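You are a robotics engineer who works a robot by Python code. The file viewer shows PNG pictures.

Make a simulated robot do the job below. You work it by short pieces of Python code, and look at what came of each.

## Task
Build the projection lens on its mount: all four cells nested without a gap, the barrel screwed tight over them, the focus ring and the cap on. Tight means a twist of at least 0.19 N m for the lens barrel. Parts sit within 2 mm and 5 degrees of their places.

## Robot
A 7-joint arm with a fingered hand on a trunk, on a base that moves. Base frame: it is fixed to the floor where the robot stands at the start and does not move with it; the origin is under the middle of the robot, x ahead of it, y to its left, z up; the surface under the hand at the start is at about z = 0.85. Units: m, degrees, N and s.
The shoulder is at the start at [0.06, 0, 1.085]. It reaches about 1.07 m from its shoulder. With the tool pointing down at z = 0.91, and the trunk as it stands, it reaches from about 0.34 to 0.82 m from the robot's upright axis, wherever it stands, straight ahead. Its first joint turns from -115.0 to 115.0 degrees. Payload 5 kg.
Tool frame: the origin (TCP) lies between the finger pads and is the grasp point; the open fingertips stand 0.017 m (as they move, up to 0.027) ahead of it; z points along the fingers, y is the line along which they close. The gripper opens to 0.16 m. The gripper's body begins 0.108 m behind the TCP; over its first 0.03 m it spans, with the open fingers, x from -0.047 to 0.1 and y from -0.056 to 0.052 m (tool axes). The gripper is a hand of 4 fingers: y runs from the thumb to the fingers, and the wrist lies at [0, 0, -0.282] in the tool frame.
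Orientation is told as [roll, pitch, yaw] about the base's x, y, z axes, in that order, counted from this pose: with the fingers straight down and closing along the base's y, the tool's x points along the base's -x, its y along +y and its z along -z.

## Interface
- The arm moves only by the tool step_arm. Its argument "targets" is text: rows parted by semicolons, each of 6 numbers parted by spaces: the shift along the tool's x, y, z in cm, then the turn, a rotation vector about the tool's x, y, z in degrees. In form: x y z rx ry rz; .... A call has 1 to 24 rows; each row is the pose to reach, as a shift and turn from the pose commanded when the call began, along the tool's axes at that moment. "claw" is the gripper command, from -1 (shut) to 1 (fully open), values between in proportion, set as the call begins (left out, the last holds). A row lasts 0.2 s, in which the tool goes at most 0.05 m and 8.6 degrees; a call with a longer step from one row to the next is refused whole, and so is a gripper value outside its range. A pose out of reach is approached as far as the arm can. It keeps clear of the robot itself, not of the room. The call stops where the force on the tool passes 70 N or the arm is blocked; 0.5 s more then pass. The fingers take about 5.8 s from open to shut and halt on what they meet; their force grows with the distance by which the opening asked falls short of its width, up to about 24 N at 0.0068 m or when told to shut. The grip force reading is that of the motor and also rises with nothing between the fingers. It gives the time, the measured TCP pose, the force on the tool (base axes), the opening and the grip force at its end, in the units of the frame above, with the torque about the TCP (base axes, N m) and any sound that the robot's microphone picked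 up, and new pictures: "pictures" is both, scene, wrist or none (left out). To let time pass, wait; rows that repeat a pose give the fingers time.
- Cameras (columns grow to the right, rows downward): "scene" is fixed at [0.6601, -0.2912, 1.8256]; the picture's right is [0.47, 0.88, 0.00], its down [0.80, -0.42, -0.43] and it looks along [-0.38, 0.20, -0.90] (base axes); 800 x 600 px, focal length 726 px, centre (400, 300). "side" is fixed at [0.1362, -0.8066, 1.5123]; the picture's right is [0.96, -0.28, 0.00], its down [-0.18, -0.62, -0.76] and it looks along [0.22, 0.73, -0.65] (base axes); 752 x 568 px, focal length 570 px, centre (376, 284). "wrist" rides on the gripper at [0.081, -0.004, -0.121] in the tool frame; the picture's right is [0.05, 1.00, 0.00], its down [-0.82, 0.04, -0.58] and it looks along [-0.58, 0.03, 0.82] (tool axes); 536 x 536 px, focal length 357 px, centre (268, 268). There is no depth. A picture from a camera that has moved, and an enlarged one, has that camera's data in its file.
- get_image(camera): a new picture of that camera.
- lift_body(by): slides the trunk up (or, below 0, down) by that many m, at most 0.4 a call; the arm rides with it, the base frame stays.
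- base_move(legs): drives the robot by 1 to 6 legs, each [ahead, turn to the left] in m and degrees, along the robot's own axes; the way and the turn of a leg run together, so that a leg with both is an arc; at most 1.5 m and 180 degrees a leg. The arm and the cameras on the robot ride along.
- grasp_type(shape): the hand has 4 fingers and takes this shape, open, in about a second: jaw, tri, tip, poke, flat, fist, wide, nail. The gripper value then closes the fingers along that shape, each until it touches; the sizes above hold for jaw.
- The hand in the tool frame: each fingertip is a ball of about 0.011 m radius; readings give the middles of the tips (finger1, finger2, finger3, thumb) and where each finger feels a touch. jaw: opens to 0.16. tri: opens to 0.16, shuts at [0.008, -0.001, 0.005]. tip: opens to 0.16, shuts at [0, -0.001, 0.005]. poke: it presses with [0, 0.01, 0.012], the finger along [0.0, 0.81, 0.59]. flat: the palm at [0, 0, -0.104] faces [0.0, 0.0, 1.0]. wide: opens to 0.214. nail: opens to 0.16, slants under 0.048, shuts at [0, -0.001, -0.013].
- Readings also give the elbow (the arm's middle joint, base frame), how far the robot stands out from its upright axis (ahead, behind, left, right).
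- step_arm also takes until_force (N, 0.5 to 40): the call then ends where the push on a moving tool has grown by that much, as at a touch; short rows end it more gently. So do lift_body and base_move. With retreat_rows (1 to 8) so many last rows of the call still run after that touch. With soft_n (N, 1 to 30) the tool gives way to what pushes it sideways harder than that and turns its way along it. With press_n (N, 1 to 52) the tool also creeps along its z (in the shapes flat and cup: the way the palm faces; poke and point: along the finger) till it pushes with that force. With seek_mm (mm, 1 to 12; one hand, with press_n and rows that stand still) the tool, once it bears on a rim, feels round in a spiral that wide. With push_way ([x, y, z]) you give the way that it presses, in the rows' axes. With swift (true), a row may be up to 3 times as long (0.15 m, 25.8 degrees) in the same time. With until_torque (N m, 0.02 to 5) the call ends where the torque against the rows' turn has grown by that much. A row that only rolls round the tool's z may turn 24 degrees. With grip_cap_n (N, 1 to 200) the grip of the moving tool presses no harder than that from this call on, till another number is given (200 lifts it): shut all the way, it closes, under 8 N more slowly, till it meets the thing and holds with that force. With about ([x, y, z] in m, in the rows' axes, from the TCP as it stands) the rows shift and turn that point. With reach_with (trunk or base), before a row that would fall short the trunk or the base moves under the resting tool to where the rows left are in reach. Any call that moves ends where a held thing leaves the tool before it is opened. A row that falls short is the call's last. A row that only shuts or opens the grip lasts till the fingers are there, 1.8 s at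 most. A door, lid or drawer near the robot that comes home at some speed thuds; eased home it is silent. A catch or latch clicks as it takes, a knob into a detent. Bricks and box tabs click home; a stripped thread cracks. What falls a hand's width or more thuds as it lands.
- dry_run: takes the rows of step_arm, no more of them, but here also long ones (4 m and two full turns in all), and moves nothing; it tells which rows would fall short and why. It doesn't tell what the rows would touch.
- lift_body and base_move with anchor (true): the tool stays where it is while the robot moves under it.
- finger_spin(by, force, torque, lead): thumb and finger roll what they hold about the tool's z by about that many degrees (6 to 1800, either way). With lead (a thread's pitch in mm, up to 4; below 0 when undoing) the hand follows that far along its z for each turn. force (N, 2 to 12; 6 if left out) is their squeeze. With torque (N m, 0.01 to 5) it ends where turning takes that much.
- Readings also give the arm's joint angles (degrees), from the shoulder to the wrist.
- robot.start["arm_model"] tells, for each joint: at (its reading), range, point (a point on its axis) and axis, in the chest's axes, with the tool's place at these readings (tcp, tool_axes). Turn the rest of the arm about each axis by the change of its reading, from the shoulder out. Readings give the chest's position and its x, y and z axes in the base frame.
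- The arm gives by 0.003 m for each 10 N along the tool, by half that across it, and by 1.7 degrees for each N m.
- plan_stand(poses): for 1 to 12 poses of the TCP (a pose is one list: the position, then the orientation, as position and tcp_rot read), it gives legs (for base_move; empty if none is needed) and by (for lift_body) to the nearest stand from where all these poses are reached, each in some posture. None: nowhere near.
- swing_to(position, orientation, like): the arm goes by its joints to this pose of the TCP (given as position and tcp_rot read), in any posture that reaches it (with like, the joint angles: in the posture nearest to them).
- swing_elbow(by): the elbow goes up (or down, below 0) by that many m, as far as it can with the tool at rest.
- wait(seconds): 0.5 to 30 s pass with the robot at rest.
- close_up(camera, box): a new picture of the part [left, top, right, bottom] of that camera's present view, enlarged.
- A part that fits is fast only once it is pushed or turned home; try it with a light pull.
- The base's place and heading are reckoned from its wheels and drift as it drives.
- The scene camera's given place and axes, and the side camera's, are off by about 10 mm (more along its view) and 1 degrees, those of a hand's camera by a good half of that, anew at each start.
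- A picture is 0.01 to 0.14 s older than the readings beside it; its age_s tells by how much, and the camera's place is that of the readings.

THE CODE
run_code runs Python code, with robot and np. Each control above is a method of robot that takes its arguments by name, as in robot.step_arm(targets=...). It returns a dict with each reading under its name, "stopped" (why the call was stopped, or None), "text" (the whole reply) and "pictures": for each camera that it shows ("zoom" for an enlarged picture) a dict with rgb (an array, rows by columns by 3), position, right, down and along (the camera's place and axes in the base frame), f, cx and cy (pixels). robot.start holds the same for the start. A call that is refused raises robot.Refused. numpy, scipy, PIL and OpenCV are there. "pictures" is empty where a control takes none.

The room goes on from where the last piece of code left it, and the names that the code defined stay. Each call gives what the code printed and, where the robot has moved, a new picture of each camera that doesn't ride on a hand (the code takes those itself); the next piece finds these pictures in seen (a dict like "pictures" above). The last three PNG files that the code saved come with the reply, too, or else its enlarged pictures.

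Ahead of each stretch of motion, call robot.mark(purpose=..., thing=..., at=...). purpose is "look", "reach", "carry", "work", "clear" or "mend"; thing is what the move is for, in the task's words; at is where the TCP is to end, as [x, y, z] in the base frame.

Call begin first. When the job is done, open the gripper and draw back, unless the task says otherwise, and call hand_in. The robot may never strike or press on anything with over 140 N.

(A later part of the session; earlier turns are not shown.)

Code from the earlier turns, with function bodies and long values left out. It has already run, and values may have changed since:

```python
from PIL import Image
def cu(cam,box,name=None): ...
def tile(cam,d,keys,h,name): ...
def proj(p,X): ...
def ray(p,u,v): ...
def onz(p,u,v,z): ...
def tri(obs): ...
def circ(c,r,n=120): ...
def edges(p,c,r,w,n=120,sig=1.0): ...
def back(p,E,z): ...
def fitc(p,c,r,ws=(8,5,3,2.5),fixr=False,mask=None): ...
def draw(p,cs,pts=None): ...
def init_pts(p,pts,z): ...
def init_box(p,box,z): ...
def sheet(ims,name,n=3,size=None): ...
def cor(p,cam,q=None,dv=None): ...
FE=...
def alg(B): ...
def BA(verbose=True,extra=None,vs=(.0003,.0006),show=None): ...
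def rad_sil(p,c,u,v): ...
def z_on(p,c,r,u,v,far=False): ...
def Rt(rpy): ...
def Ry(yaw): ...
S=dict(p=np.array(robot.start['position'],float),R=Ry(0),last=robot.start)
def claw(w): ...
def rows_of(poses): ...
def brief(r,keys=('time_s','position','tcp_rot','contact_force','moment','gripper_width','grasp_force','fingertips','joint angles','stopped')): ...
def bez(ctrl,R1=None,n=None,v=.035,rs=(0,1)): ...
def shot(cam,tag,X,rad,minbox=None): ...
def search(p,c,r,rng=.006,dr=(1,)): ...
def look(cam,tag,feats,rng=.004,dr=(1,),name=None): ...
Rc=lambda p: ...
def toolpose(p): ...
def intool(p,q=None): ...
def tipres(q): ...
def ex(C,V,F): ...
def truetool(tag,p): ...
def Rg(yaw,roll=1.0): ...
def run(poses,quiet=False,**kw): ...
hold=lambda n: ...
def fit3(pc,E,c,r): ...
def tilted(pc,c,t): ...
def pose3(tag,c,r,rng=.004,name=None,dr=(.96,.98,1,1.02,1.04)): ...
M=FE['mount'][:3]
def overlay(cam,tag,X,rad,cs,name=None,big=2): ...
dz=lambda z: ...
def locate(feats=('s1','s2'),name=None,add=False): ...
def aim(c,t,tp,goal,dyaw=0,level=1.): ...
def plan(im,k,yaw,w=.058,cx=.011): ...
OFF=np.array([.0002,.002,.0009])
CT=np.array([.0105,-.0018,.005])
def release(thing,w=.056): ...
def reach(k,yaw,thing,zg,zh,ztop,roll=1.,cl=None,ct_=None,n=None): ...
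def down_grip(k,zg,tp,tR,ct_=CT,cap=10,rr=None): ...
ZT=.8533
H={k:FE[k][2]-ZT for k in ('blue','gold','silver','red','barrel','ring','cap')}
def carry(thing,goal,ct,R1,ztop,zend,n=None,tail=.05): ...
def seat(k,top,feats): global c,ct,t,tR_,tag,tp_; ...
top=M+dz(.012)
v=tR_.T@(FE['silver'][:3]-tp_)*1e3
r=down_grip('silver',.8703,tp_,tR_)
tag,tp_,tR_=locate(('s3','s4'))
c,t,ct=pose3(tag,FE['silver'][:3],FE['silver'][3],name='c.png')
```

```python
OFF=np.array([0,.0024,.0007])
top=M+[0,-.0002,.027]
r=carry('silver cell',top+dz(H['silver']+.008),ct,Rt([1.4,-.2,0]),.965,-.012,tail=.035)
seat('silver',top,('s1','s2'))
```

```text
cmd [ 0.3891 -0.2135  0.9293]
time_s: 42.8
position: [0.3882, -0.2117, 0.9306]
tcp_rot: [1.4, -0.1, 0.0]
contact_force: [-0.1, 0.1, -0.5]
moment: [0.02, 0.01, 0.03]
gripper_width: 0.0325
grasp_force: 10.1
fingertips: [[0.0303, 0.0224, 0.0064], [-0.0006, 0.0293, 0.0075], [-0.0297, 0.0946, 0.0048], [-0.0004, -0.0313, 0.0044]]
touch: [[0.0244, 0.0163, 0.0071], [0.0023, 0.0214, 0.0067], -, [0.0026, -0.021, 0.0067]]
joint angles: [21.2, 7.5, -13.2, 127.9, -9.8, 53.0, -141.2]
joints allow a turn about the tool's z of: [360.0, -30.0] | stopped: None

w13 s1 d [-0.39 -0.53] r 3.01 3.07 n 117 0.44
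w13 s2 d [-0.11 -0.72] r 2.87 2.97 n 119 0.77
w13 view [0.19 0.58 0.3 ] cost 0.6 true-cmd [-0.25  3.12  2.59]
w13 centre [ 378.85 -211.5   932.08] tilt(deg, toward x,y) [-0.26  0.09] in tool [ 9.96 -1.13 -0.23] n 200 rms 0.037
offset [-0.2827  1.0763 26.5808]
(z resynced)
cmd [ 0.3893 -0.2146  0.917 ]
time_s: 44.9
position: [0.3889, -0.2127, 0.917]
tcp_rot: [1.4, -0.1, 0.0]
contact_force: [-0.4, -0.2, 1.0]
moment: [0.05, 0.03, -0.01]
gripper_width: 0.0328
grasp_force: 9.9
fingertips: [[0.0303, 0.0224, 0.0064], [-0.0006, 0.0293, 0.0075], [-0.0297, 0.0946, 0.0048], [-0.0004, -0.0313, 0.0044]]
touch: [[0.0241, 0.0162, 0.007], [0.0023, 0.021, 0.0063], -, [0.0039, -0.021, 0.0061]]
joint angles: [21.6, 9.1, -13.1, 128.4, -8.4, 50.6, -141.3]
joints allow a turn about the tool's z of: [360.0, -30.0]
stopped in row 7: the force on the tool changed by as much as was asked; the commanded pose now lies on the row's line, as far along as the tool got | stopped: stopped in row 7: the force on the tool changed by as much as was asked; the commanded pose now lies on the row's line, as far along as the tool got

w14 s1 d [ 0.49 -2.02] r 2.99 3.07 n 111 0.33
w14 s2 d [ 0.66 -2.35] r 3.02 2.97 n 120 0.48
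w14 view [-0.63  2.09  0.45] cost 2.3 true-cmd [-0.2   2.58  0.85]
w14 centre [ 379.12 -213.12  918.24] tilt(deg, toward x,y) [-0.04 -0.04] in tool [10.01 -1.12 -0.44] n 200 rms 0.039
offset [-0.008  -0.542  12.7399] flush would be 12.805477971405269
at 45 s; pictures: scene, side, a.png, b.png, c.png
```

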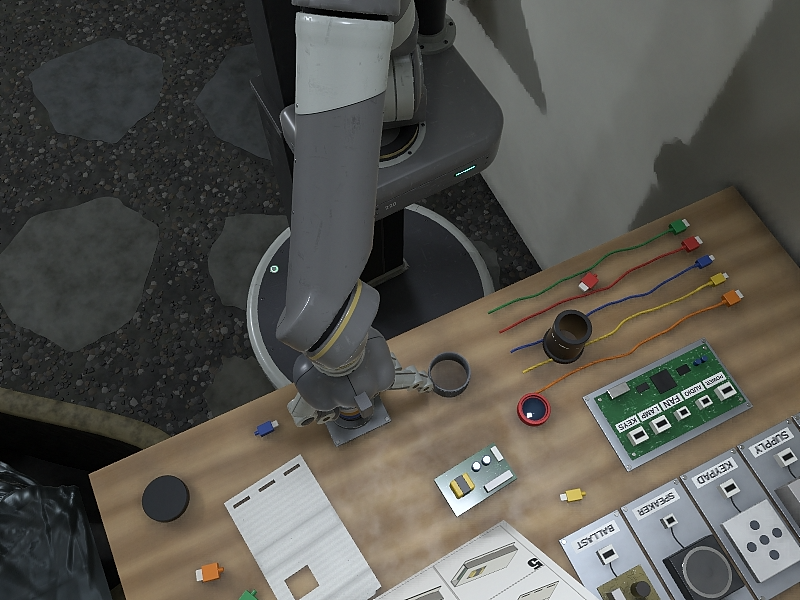

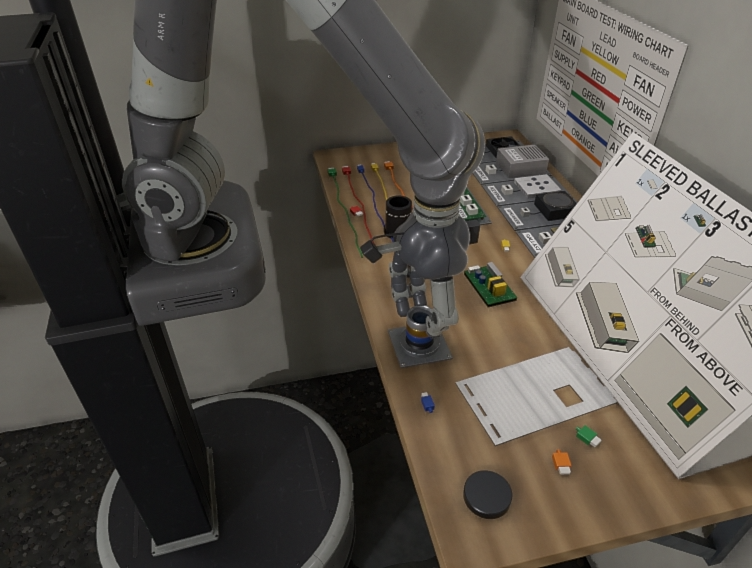

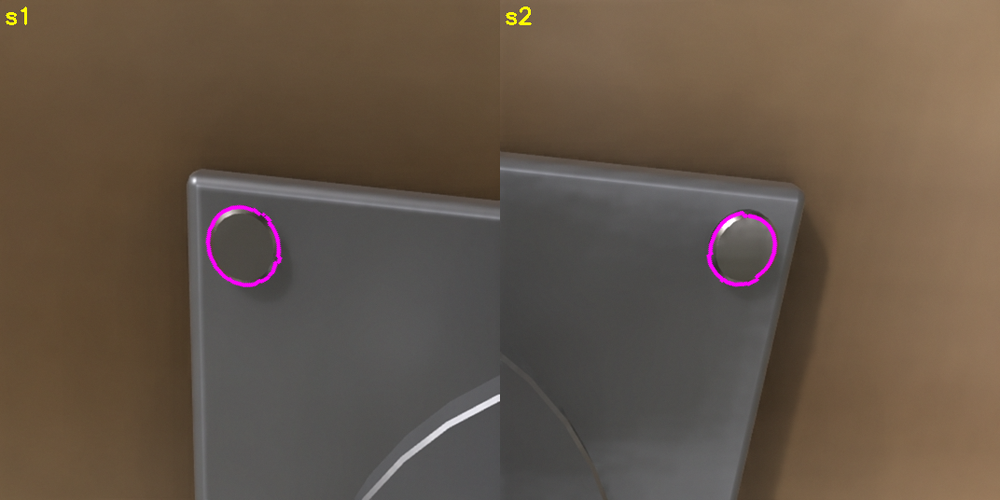

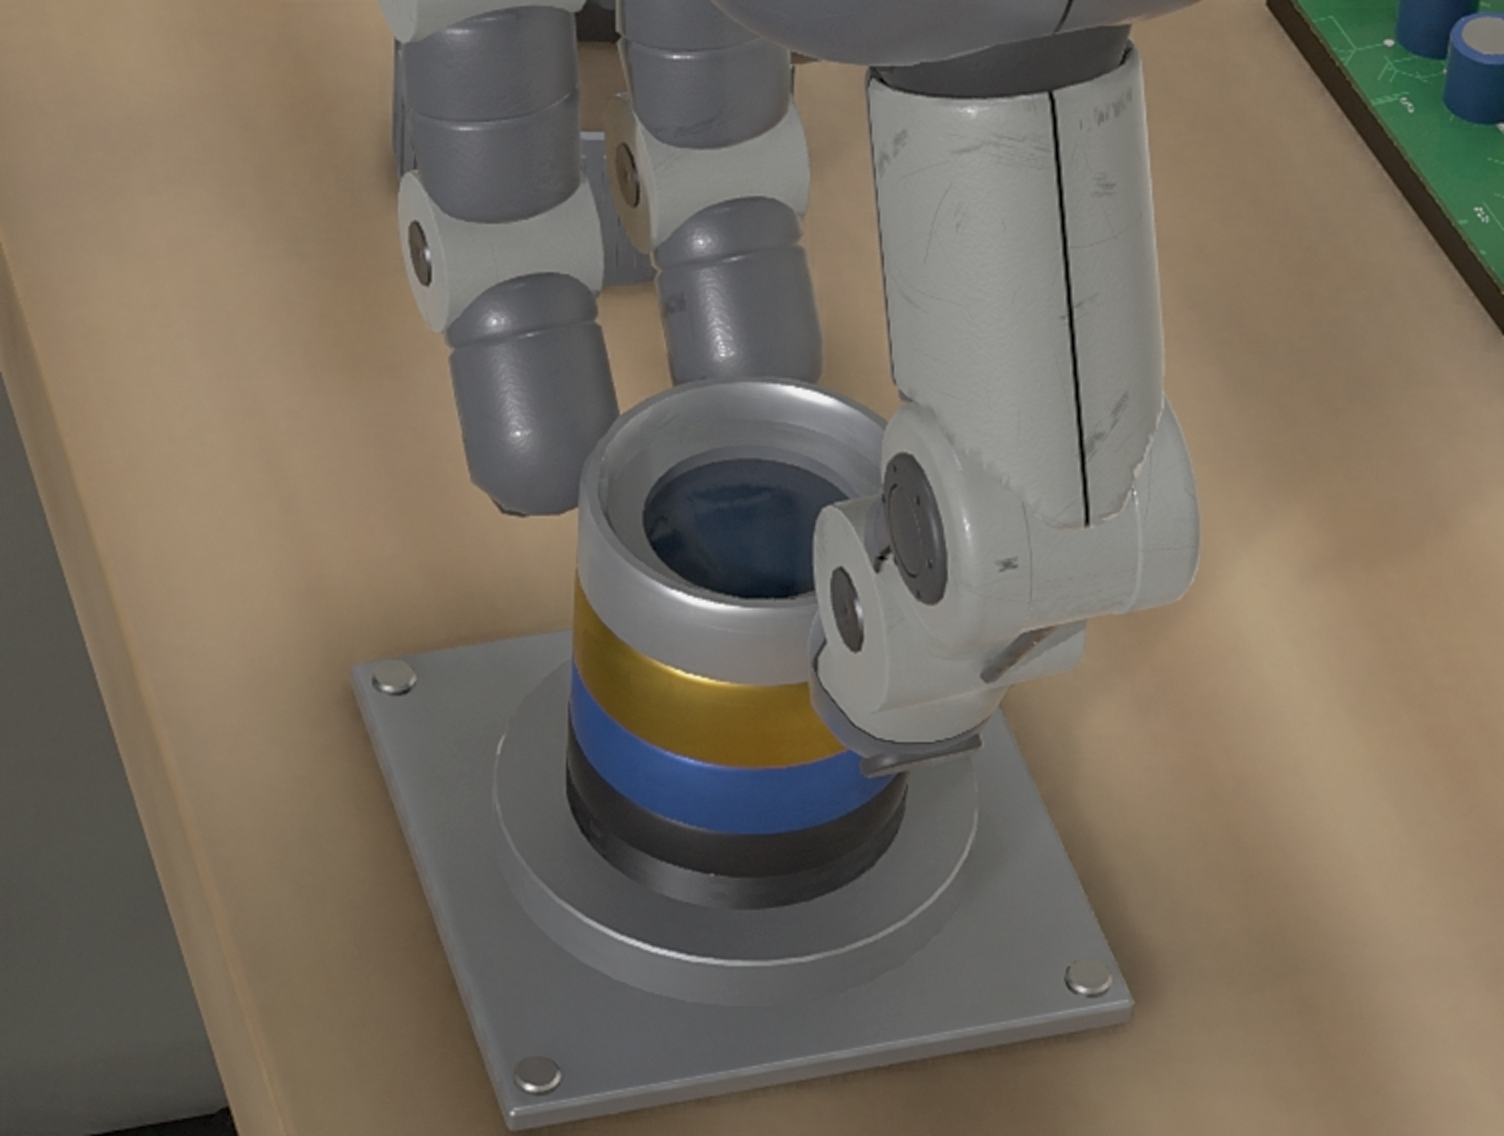

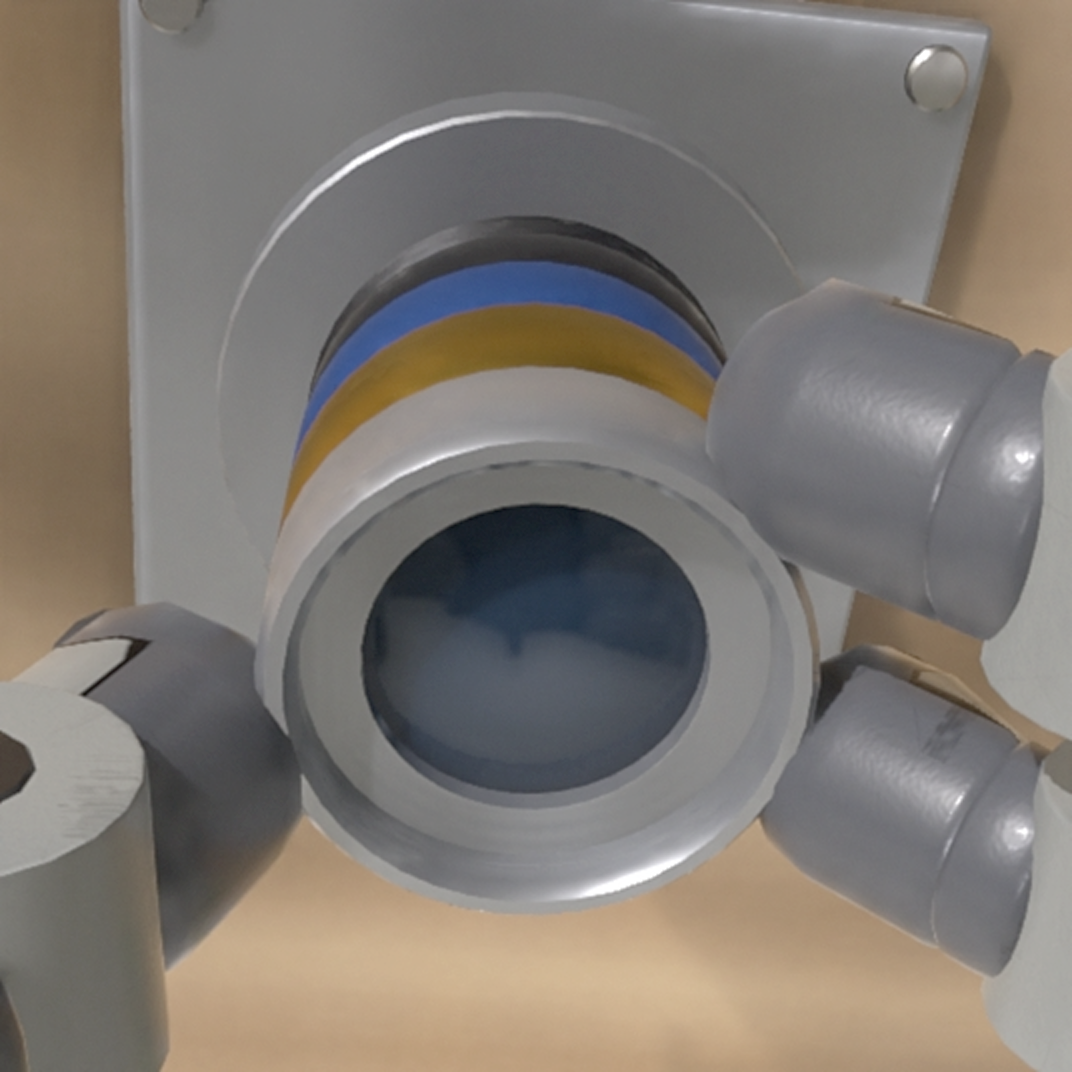

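```python
r=release('silver cell')
assert r['gripper_width']>.05
OFF=np.array([.0005,.0015,0])
r=reach('red',-46,'red cell',.869,.897,.975)
tag,tp_,tR_=locate(('red','b1'),'b.png',add=True)
v=tR_.T@(FE['red'][:3]-tp_)*1e3;print('red in tool',v)
FE['st']=np.r_[M+dz(.040),FE['silver'][3]]
oa=look('scene','scene',['st'],rng=.002)+look('side','side',['st'],rng=.002)
assert abs(v[0]-10.5)<3 and abs(v[1]+2)<3
r=down_grip('red',.8698,tp_,tR_)
Image.fromarray(r['pictures']['wrist']['rgb']).save('a.png')
tag,tp_,tR_=locate(('b1',))
c,t,ct=pose3(tag,FE['red'][:3],FE['red'][3],name='c.png')
```

```text
cmd [ 0.3893 -0.2146  0.917 ]
time_s: 46.4
position: [0.3889, -0.2127, 0.9166]
tcp_rot: [1.4, -0.1, 0.0]
contact_force: [-0.1, -0.1, -0.2]
mean force: [0.01, -0.06, 0.47]
moment: [-0.02, 0.02, 0.0]
gripper_width: 0.0552
grasp_force: 0.0
fingertips: [[0.0302, 0.0388, 0.0073], [0.0, 0.0379, 0.0067], [-0.0297, 0.1245, -0.0138], [0.0, -0.0412, 0.0048]]
joint angles: [21.6, 9.1, -13.1, 128.4, -8.4, 50.5, -141.3]
joints allow a turn about the tool's z of: [360.0, -30.0] | stopped: None

every row is in reach
fingertips at the last pose, as now bent (base frame): [[0.521, 0.046, 0.891], [0.541, 0.024, 0.891], [0.624, 0.062, 0.914], [0.484, -0.031, 0.893]]
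cmd [ 0.5137 -0.0035  0.897 ]
time_s: 49.7
position: [0.5127, -0.0021, 0.8967]
tcp_rot: [1.2, 0.2, -45.8]
contact_force: [0.8, 0.0, 0.3]
moment: [0.03, 0.01, 0.02]
gripper_width: 0.0552
grasp_force: 0.1
fingertips: [[0.0302, 0.0388, 0.0073], [0.0, 0.0379, 0.0067], [-0.0298, 0.125, -0.0144], [0.0, -0.0412, 0.0048]]
joint angles: [-1.7, 17.7, -2.9, 119.8, -10.0, 48.8, -60.1]
joints allow a turn about the tool's z of: [350.0, -150.0] | stopped: None

w15 red d [-2.05  0.48] r 18.91 18.89 n 117 0.34
w15 b1 d [-2.05  0.4 ] r 3.0 2.98 n 119 0.37
w15 view [ 1.96 -0.43  0.15] cost 1.8 true-cmd [0.32 0.98 0.73]
red in tool [10.6041 -1.7471 28.2846]
scene st d [ 0.06 -0.69] r 20.22 20.2 n 120 0.14
side st d [-0.03  0.25] r 20.72 20.2 n 79 0.67
cmd [ 0.514  -0.003   0.8691]
time_s: 51.2
position: [0.5146, -0.001, 0.8697]
tcp_rot: [1.2, 0.2, -45.8]
contact_force: [0.1, 0.4, -1.1]
moment: [0.05, 0.03, 0.02]
gripper_width: 0.0552
grasp_force: 0.1
fingertips: [[0.0302, 0.0388, 0.0073], [0.0, 0.0379, 0.0067], [-0.0298, 0.125, -0.0144], [0.0, -0.0412, 0.0048]]
joint angles: [-1.4, 20.7, -2.6, 120.5, -8.5, 44.4, -59.1]
joints allow a turn about the tool's z of: [340.0, -150.0] | stopped: None

cmd [ 0.514  -0.003   0.8691]
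time_s: 53.3
position: [0.5144, -0.0011, 0.8697]
tcp_rot: [1.1, 0.1, -45.8]
contact_force: [0.7, -0.9, -1.0]
mean force: [0.01, 0.1, 0.32]
moment: [-0.04, 0.0, 0.01]
gripper_width: 0.0347
grasp_force: 10.3
fingertips: [[0.0303, 0.0219, 0.0059], [0.0, 0.0267, 0.0059], [-0.0288, 0.1065, -0.0005], [0.0006, -0.0326, 0.0038]]
touch: [[0.0249, 0.0151, 0.0054], [0.0031, 0.018, 0.006], -, [0.0027, -0.0214, 0.0041]]
joint angles: [-1.4, 20.7, -2.6, 120.5, -8.5, 44.3, -59.1]
joints allow a turn about the tool's z of: [340.0, -150.0] | stopped: None

w16 b1 d [-2.23 -0.36] r 2.99 2.98 n 120 0.37
w16 view [1.66 0.14 0.83] cost 1.6 true-cmd [0.96 0.91 1.47]
w16 centre [505.09   4.41 870.21] tilt(deg, toward x,y) [ 1.21 -0.34] in tool [11.48 -2.54  0.34] n 199 rms 0.032
at 53 s; pictures: scene, side, b.png, a.png, c.png
```

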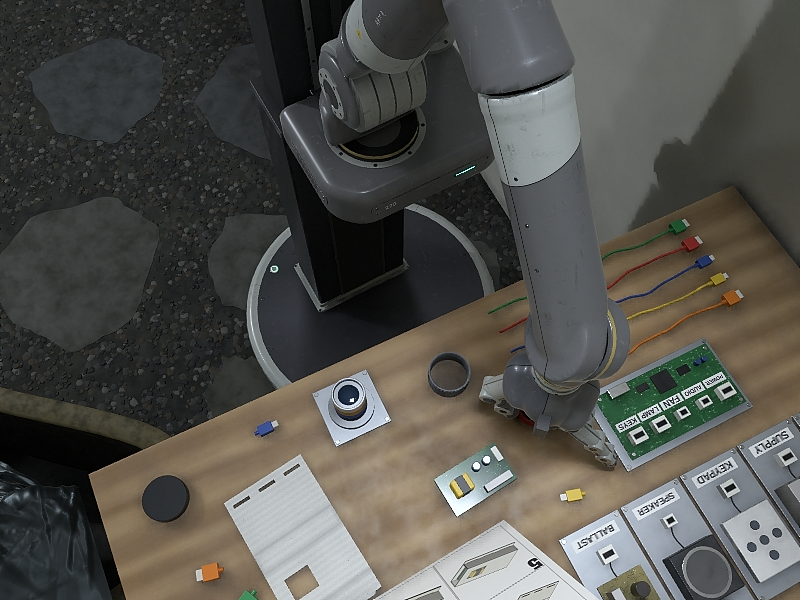

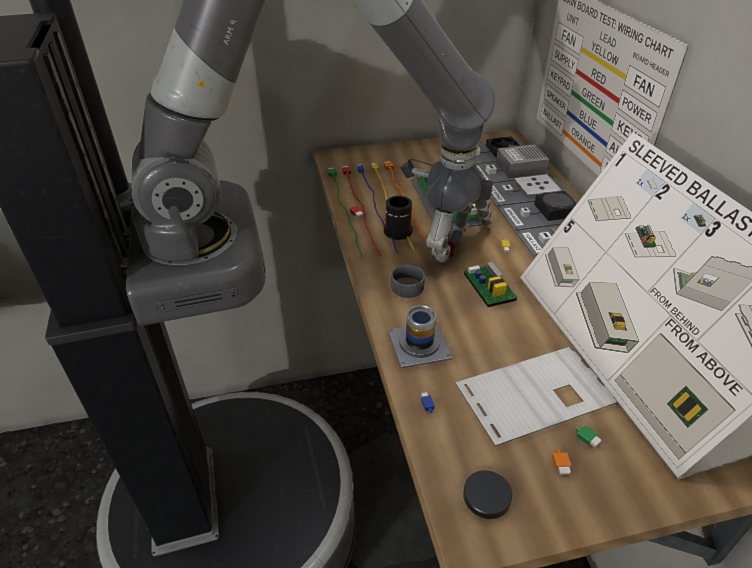

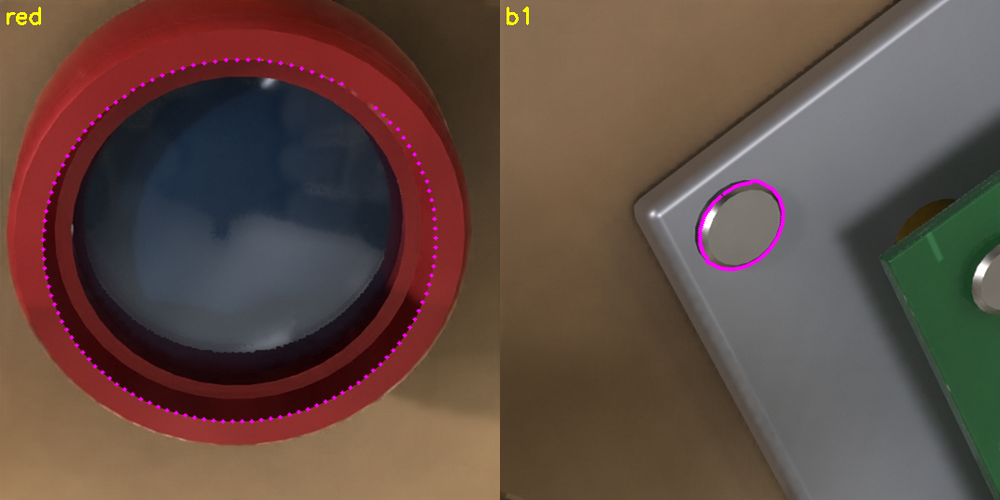

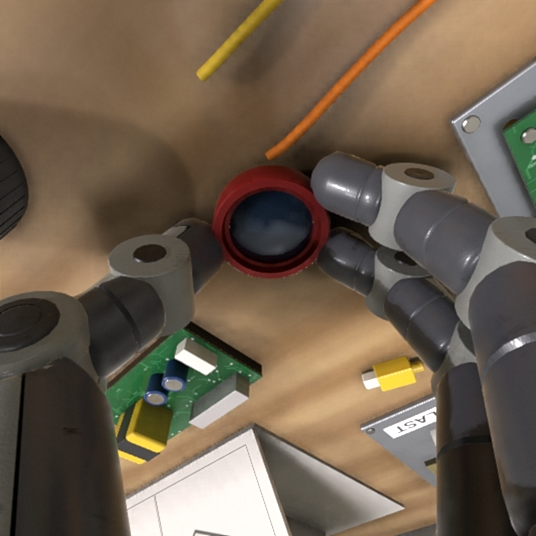

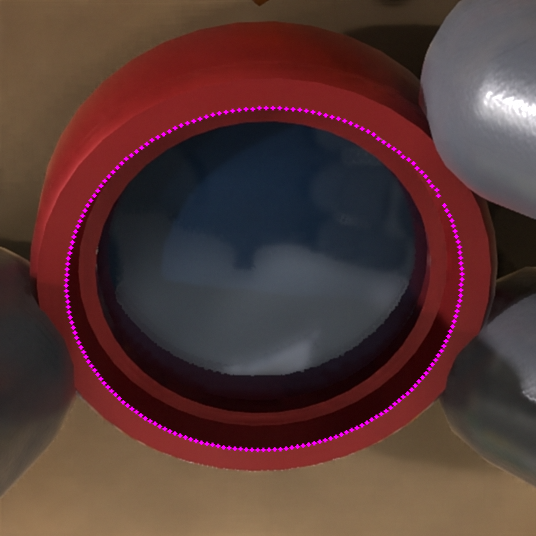

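```python
OFF=np.array([-.0002,.0026,.0007])
top=M+[0,-.0002,.040]
r=carry('red cell',top+dz(H['red']+.008),ct,Rt([1.6,-.8,0]),.99,-.012,tail=.04)
seat('red',top,('s1','s2'))
```

```text
cmd [ 0.3908 -0.2126  0.9425]
time_s: 56.8
position: [0.3898, -0.21, 0.9431]
tcp_rot: [1.8, -0.7, -0.2]
contact_force: [0.6, -0.3, 0.6]
moment: [0.0, -0.05, -0.02]
gripper_width: 0.0342
grasp_force: 7.6
fingertips: [[0.0303, 0.0219, 0.0059], [0.0, 0.0267, 0.0059], [-0.0293, 0.0939, 0.0037], [0.0006, -0.0326, 0.0038]]
touch: [[0.0247, 0.0149, 0.0072], [0.0032, 0.018, 0.0065], -, [0.0028, -0.0229, 0.0037]]
joint angles: [21.2, 6.3, -13.3, 127.1, -10.1, 55.2, -142.0]
joints allow a turn about the tool's z of: [320.0, -30.0] | stopped: None

w17 s1 d [-2.08 -0.14] r 2.79 3.07 n 108 0.62
w17 s2 d [-2.2 -0.3] r 2.9 2.97 n 116 0.7
w17 view [2.01 0.21 0.33] cost 1.9 true-cmd [-0.6   2.94  1.76]
w17 centre [ 378.68 -212.39  943.48] tilt(deg, toward x,y) [ 0.19 -0.23] in tool [11.52 -2.74  0.6 ] n 200 rms 0.022
offset [-0.4474  0.1908 24.9823]
(z resynced)
cmd [ 0.3913 -0.2128  0.9308]
time_s: 59.0
position: [0.3914, -0.2116, 0.9308]
tcp_rot: [1.6, -1.1, -0.1]
contact_force: [-0.7, 0.1, 0.5]
moment: [-0.02, 0.03, 0.0]
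gripper_width: 0.0347
grasp_force: 9.6
fingertips: [[0.0303, 0.0219, 0.0059], [0.0, 0.0267, 0.0059], [-0.0293, 0.0939, 0.0037], [0.0006, -0.0326, 0.0038]]
touch: [[0.025, 0.0154, 0.0058], [0.0026, 0.019, 0.0055], -, [0.0029, -0.0218, 0.0036]]
joint angles: [21.4, 7.5, -13.2, 128.0, -8.6, 52.2, -141.7]
joints allow a turn about the tool's z of: [360.0, -30.0]
stopped in row 8: the force on the tool changed by as much as was asked; the commanded pose now lies on the row's line, as far along as the tool got | stopped: stopped in row 8: the force on the tool changed by as much as was asked; the commanded pose now lies on the row's line, as far along as the tool got

w18 s1 d [-0.7  -0.75] r 2.99 3.07 n 116 0.41
w18 s2 d [-0.68 -1.46] r 2.97 2.97 n 102 0.57
w18 view [0.48 1.   1.12] cost 1.5 true-cmd [0.61 2.43 0.17]
w18 centre [ 380.29 -212.99  930.56] tilt(deg, toward x,y) [0.01 0.06] in tool [11.57 -2.63  0.14] n 200 rms 0.023
offset [ 1.1541 -0.4092 12.0642] flush would be 11.868140697382815
at 59 s; pictures: scene, side, a.png, b.png, c.png
```

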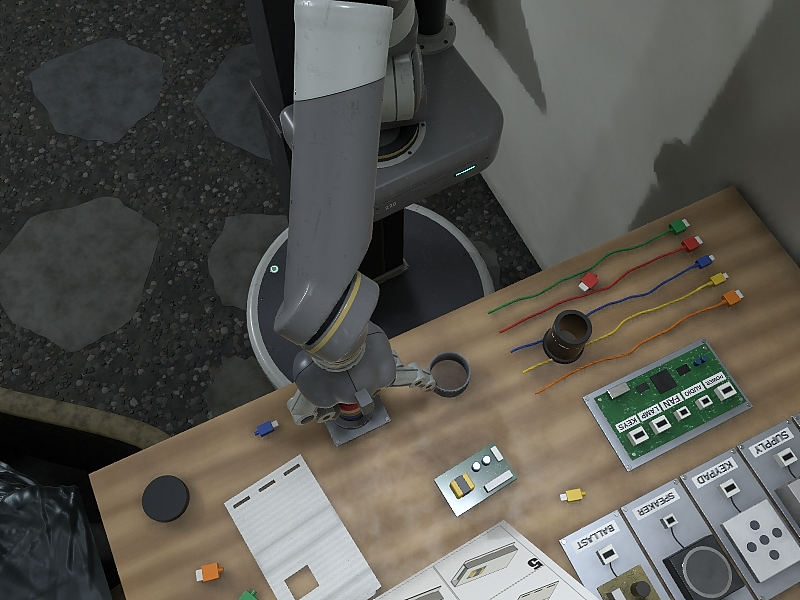

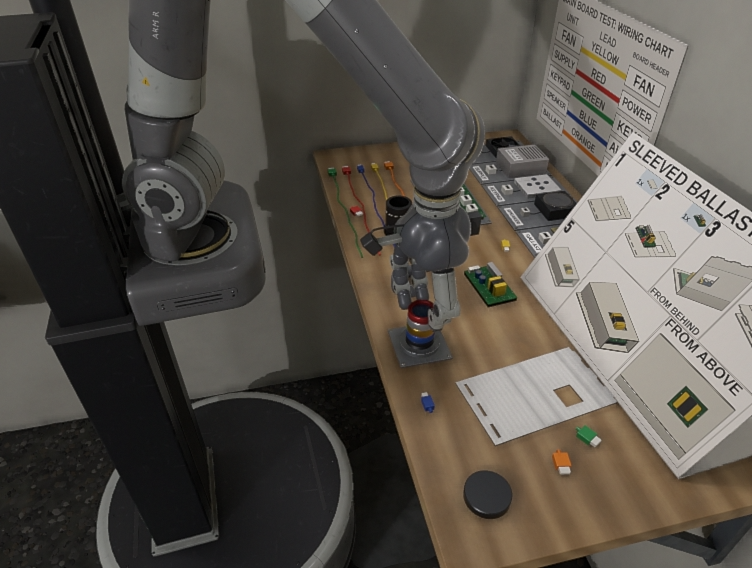

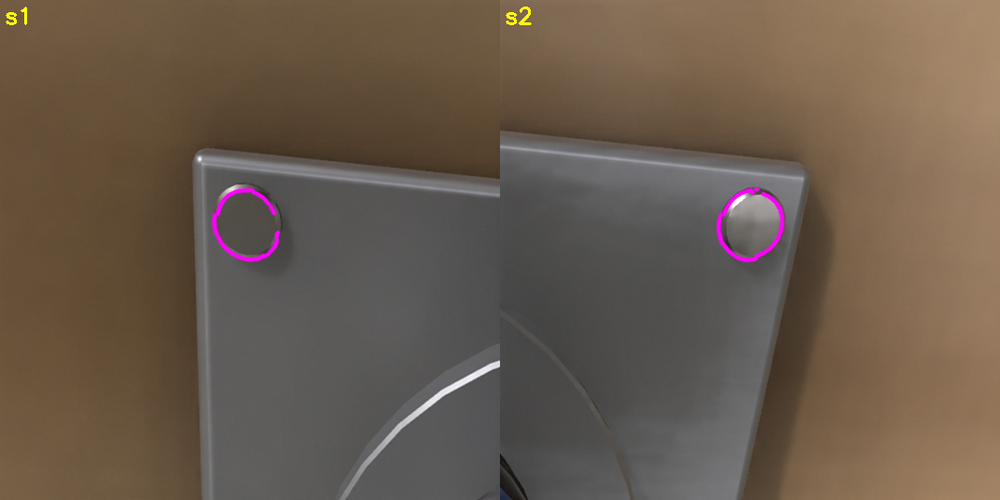

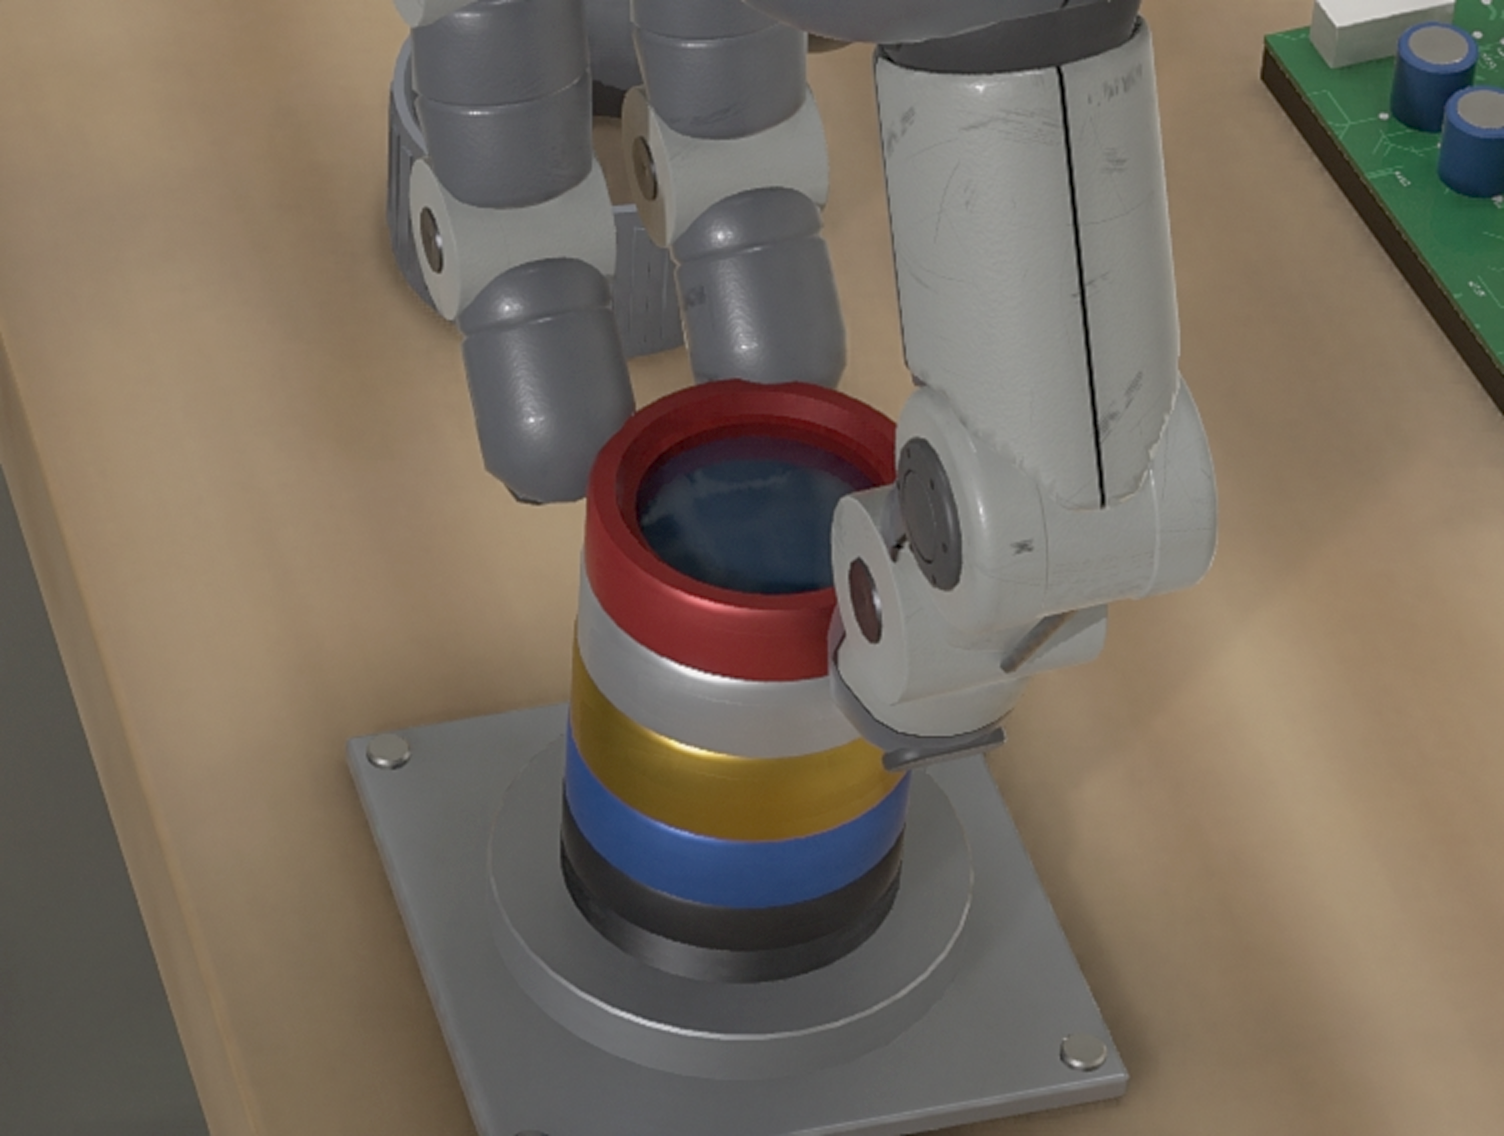

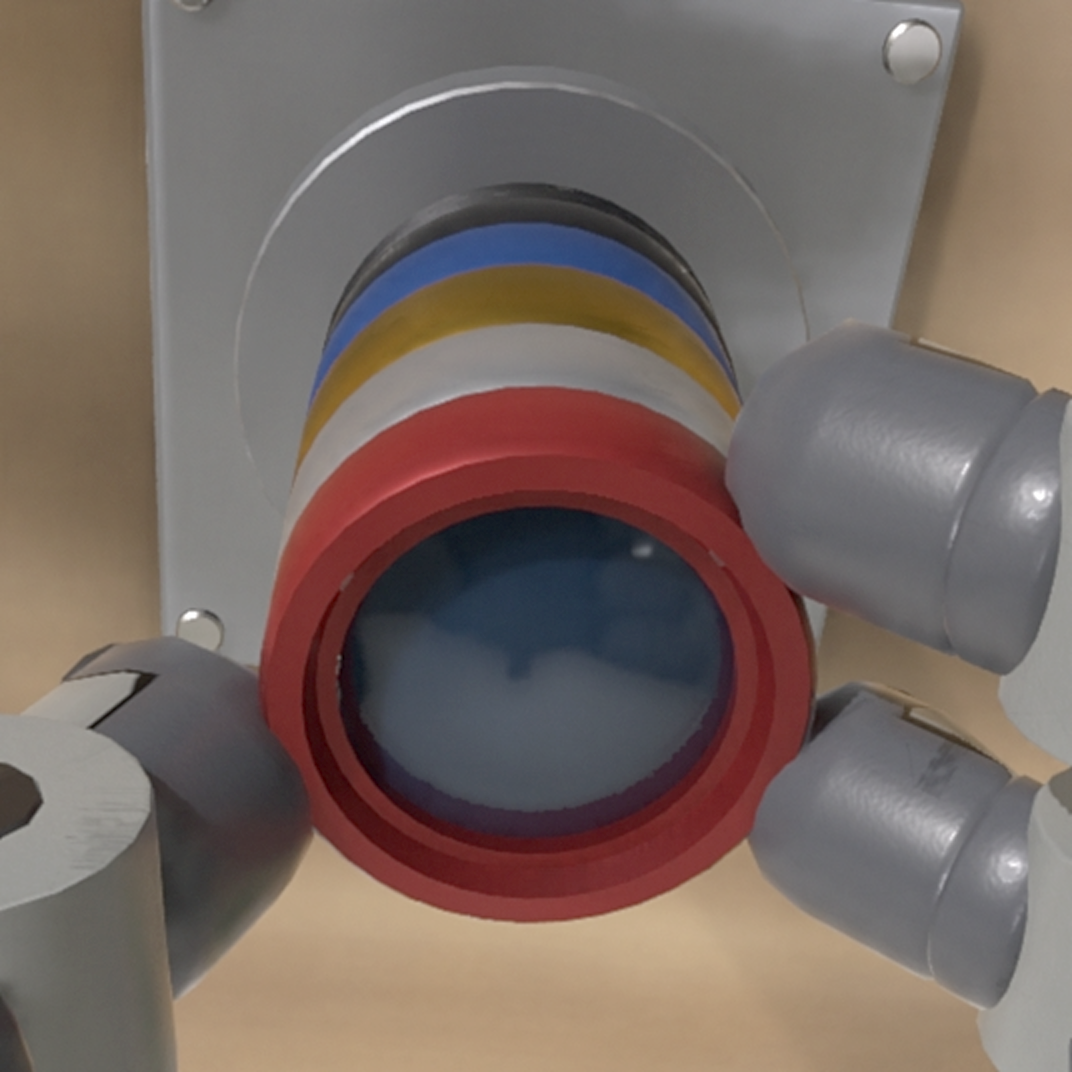

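```python
r=run([(S['p']+[-.0010,.0004,0],S['R'])],quiet=True)
r=release('red cell')
assert r['gripper_width']>.05
OFF=np.array([-.0005,.0013,.0003])
r=reach('barrel',10,'lens barrel',.905,.95,.995,roll=1.6,cl=.067)
Image.fromarray(r['pictures']['wrist']['rgb']).save('a.png')
tag,tp_,tR_=locate(('barrel','b1','b3'),'b.png',add=True)
v=tR_.T@(FE['barrel'][:3]-tp_)*1e3;print('barrel in tool',v)
FE['st']=np.r_[M+dz(.052),FE['red'][3]]
oa=look('scene','scene',['st'],rng=.002)+look('side','side',['st'],rng=.002)
overlay('side','side',M+dz(.02),.04,[],'c.png');
```

```text
cmd [ 0.3903 -0.2124  0.9308]
time_s: 60.9
position: [0.3904, -0.2114, 0.9301]
tcp_rot: [1.6, -1.1, -0.1]
contact_force: [-0.4, 0.4, -0.1]
mean force: [-0.02, -0.14, 0.25]
moment: [0.02, 0.0, 0.0]
gripper_width: 0.0557
grasp_force: 0.0
fingertips: [[0.0294, 0.0385, 0.0068], [0.0002, 0.0384, 0.0059], [-0.0296, 0.1197, -0.0114], [-0.0001, -0.0417, 0.0042]]
joint angles: [21.4, 7.4, -13.2, 128.2, -8.6, 52.1, -141.7]
joints allow a turn about the tool's z of: [360.0, -30.0] | stopped: None

every row is in reach
fingertips at the last pose, as now bent (base frame): [[0.418, 0.133, 0.943], [0.448, 0.138, 0.944], [0.463, 0.224, 0.963], [0.462, 0.06, 0.944]]
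cmd [0.4547 0.0997 0.9497]
time_s: 64.5
position: [0.4528, 0.1014, 0.9488]
tcp_rot: [1.5, 0.0, 9.9]
contact_force: [0.0, 0.4, 0.1]
moment: [0.02, -0.01, 0.0]
gripper_width: 0.0667
grasp_force: 0.0
fingertips: [[0.0297, 0.0432, 0.0067], [0.0002, 0.0443, 0.0065], [-0.0301, 0.1242, -0.015], [0.0005, -0.0467, 0.0039]]
joint angles: [-3.9, 7.3, 9.9, 124.9, -14.5, 55.9, -101.2]
joints allow a turn about the tool's z of: [280.0, -70.0] | stopped: None

w19 barrel d [-0.84 -0.81] r 19.45 19.37 n 120 0.29
w19 b1 d [-1.13 -1.31] r 2.93 2.98 n 106 0.65
w19 b3 d [-1.1  -1.29] r 3.09 2.9 n 105 0.44
w19 view [ 0.82  0.81 -0.01] cost 3.7 true-cmd [-1.16  2.18 -0.71]
barrel in tool [ 9.9499 -3.4027 26.998 ]
scene st d [ 0.37 -0.42] r 18.95 18.89 n 120 0.19
side st d [ 0.34 -0.47] r 18.82 18.89 n 112 0.33
at 65 s; pictures: scene, side, a.png, b.png, c.png
```

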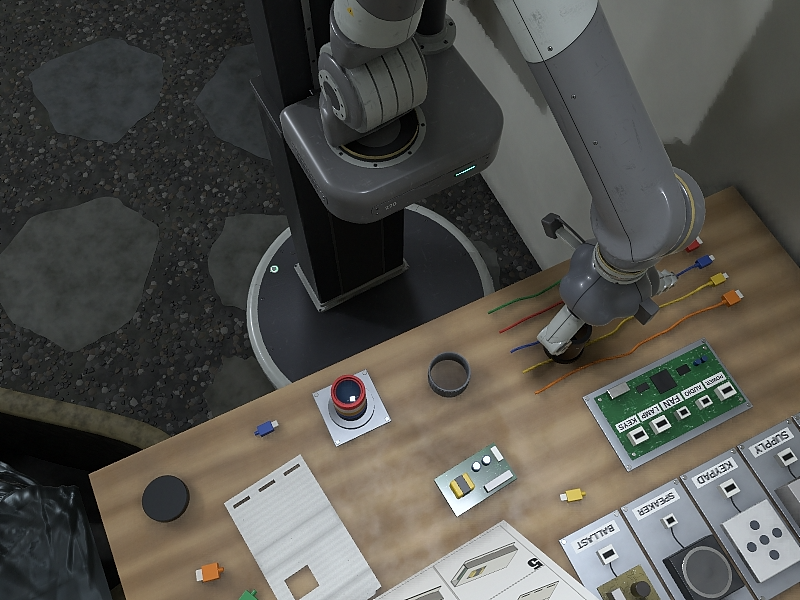

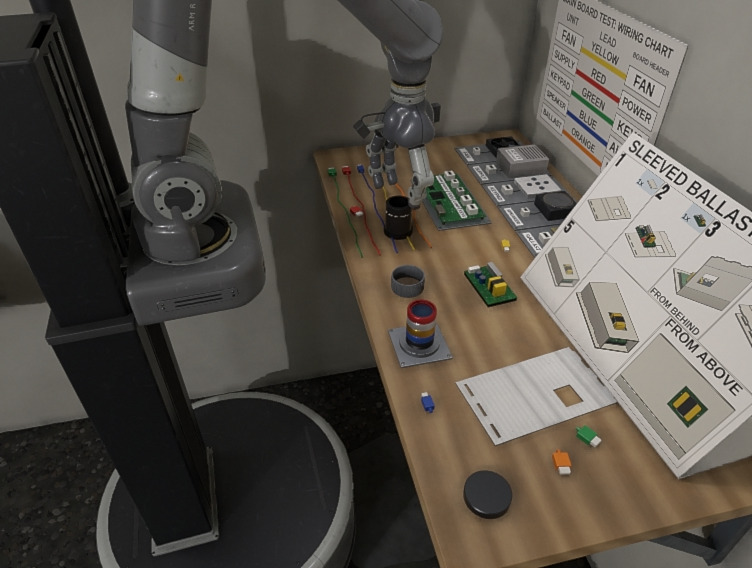

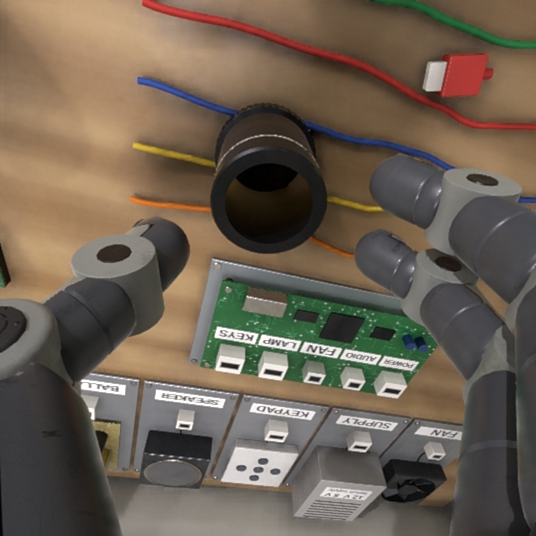

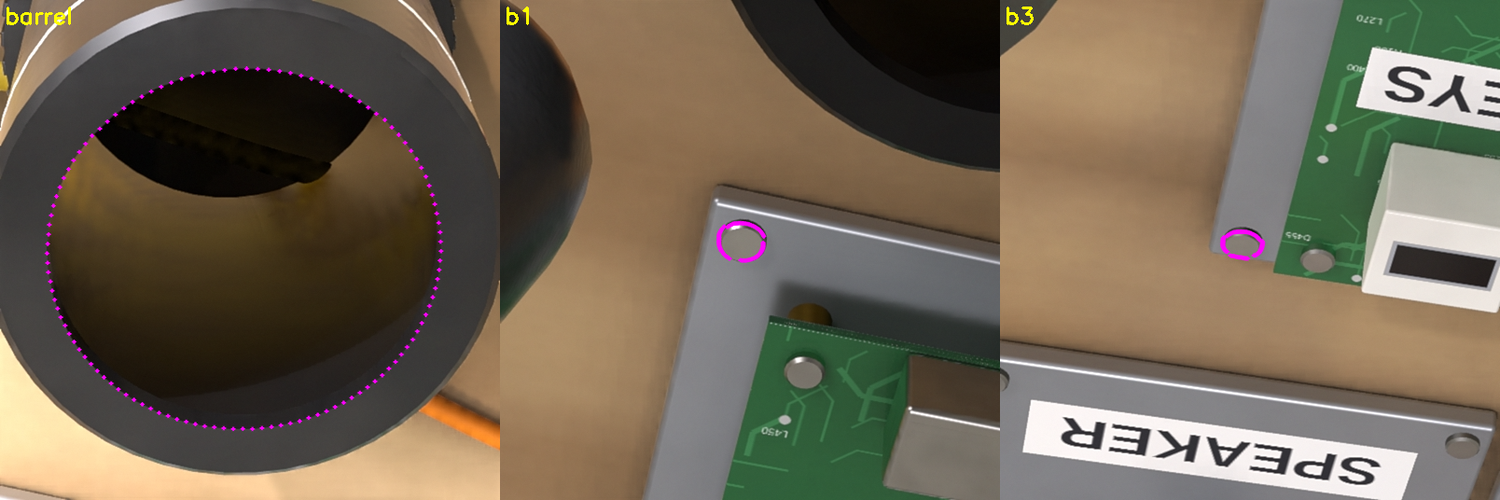

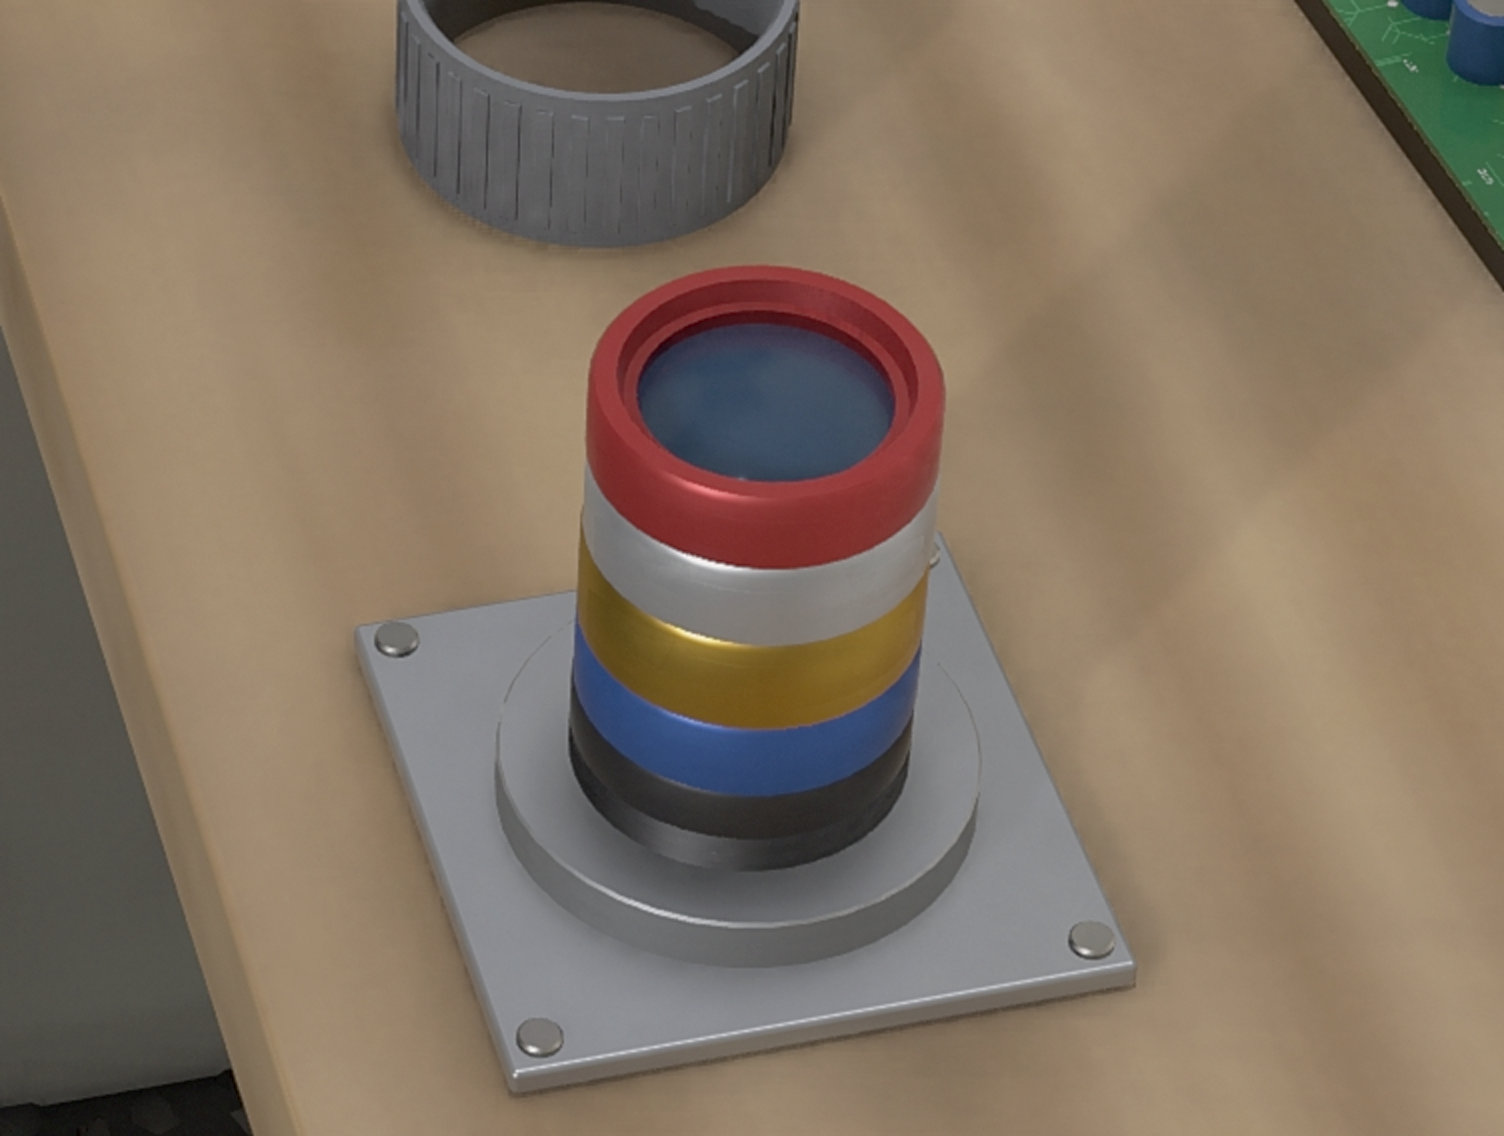

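```python
g=FE['barrel'][:3]-tR_@np.array([.0105,-.0015,.005]);g[2]=.907
p1=S['p']+g-tp_
r=run(bez([np.r_[p1[:2],.935],p1],n=5),quiet=True)
r=run(hold(2),claw=-1,grip_cap_n=16,pictures='wrist')
Image.fromarray(r['pictures']['wrist']['rgb']).save('a.png')
tag,tp_,tR_=locate(('b1','b2'))
c,t,ct=pose3(tag,FE['barrel'][:3],FE['barrel'][3],name='b.png')
overlay('side','side',c-dz(.03),.05,[(FE['barrel'][:3],FE['barrel'][3]),(FE['barrel'][:3]-dz(H['barrel']),.0294)],'c.png');
```

```text
cmd [0.4554 0.0985 0.9077]
time_s: 67.9
position: [0.4556, 0.0984, 0.9061]
tcp_rot: [1.5, 0.0, 9.7]
contact_force: [0.2, -0.6, 0.2]
mean force: [0.07, -0.02, -0.05]
moment: [-0.01, -0.03, 0.01]
gripper_width: 0.041
grasp_force: 16.2
fingertips: [[0.0295, 0.0265, 0.0054], [-0.0001, 0.0325, 0.0062], [-0.0298, 0.1069, -0.0002], [0.0002, -0.0328, 0.0037]]
touch: [[0.0258, 0.0217, 0.0062], [0.0015, 0.025, 0.0065], -, [0.002, -0.0239, 0.004]]
joint angles: [-3.9, 11.7, 9.7, 126.9, -13.2, 48.2, -98.6]
joints allow a turn about the tool's z of: [360.0, -80.0] | stopped: None

w20 b1 d [-1.06 -1.95] r 2.99 2.98 n 101 0.65
w20 b2 d [1.78 1.75] r 3.86 3.02 n 42 0.67
w20 view [0.54 1.81 0.52] cost 1.8 true-cmd [-0.3   1.41 -0.52]
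w20 centre [443.73  97.39 922.78] tilt(deg, toward x,y) [-0.07  0.55] in tool [ 11.61  -0.09 -15.6 ] n 200 rms 0.02
at 68 s; pictures: scene, side, a.png, b.png, c.png
```

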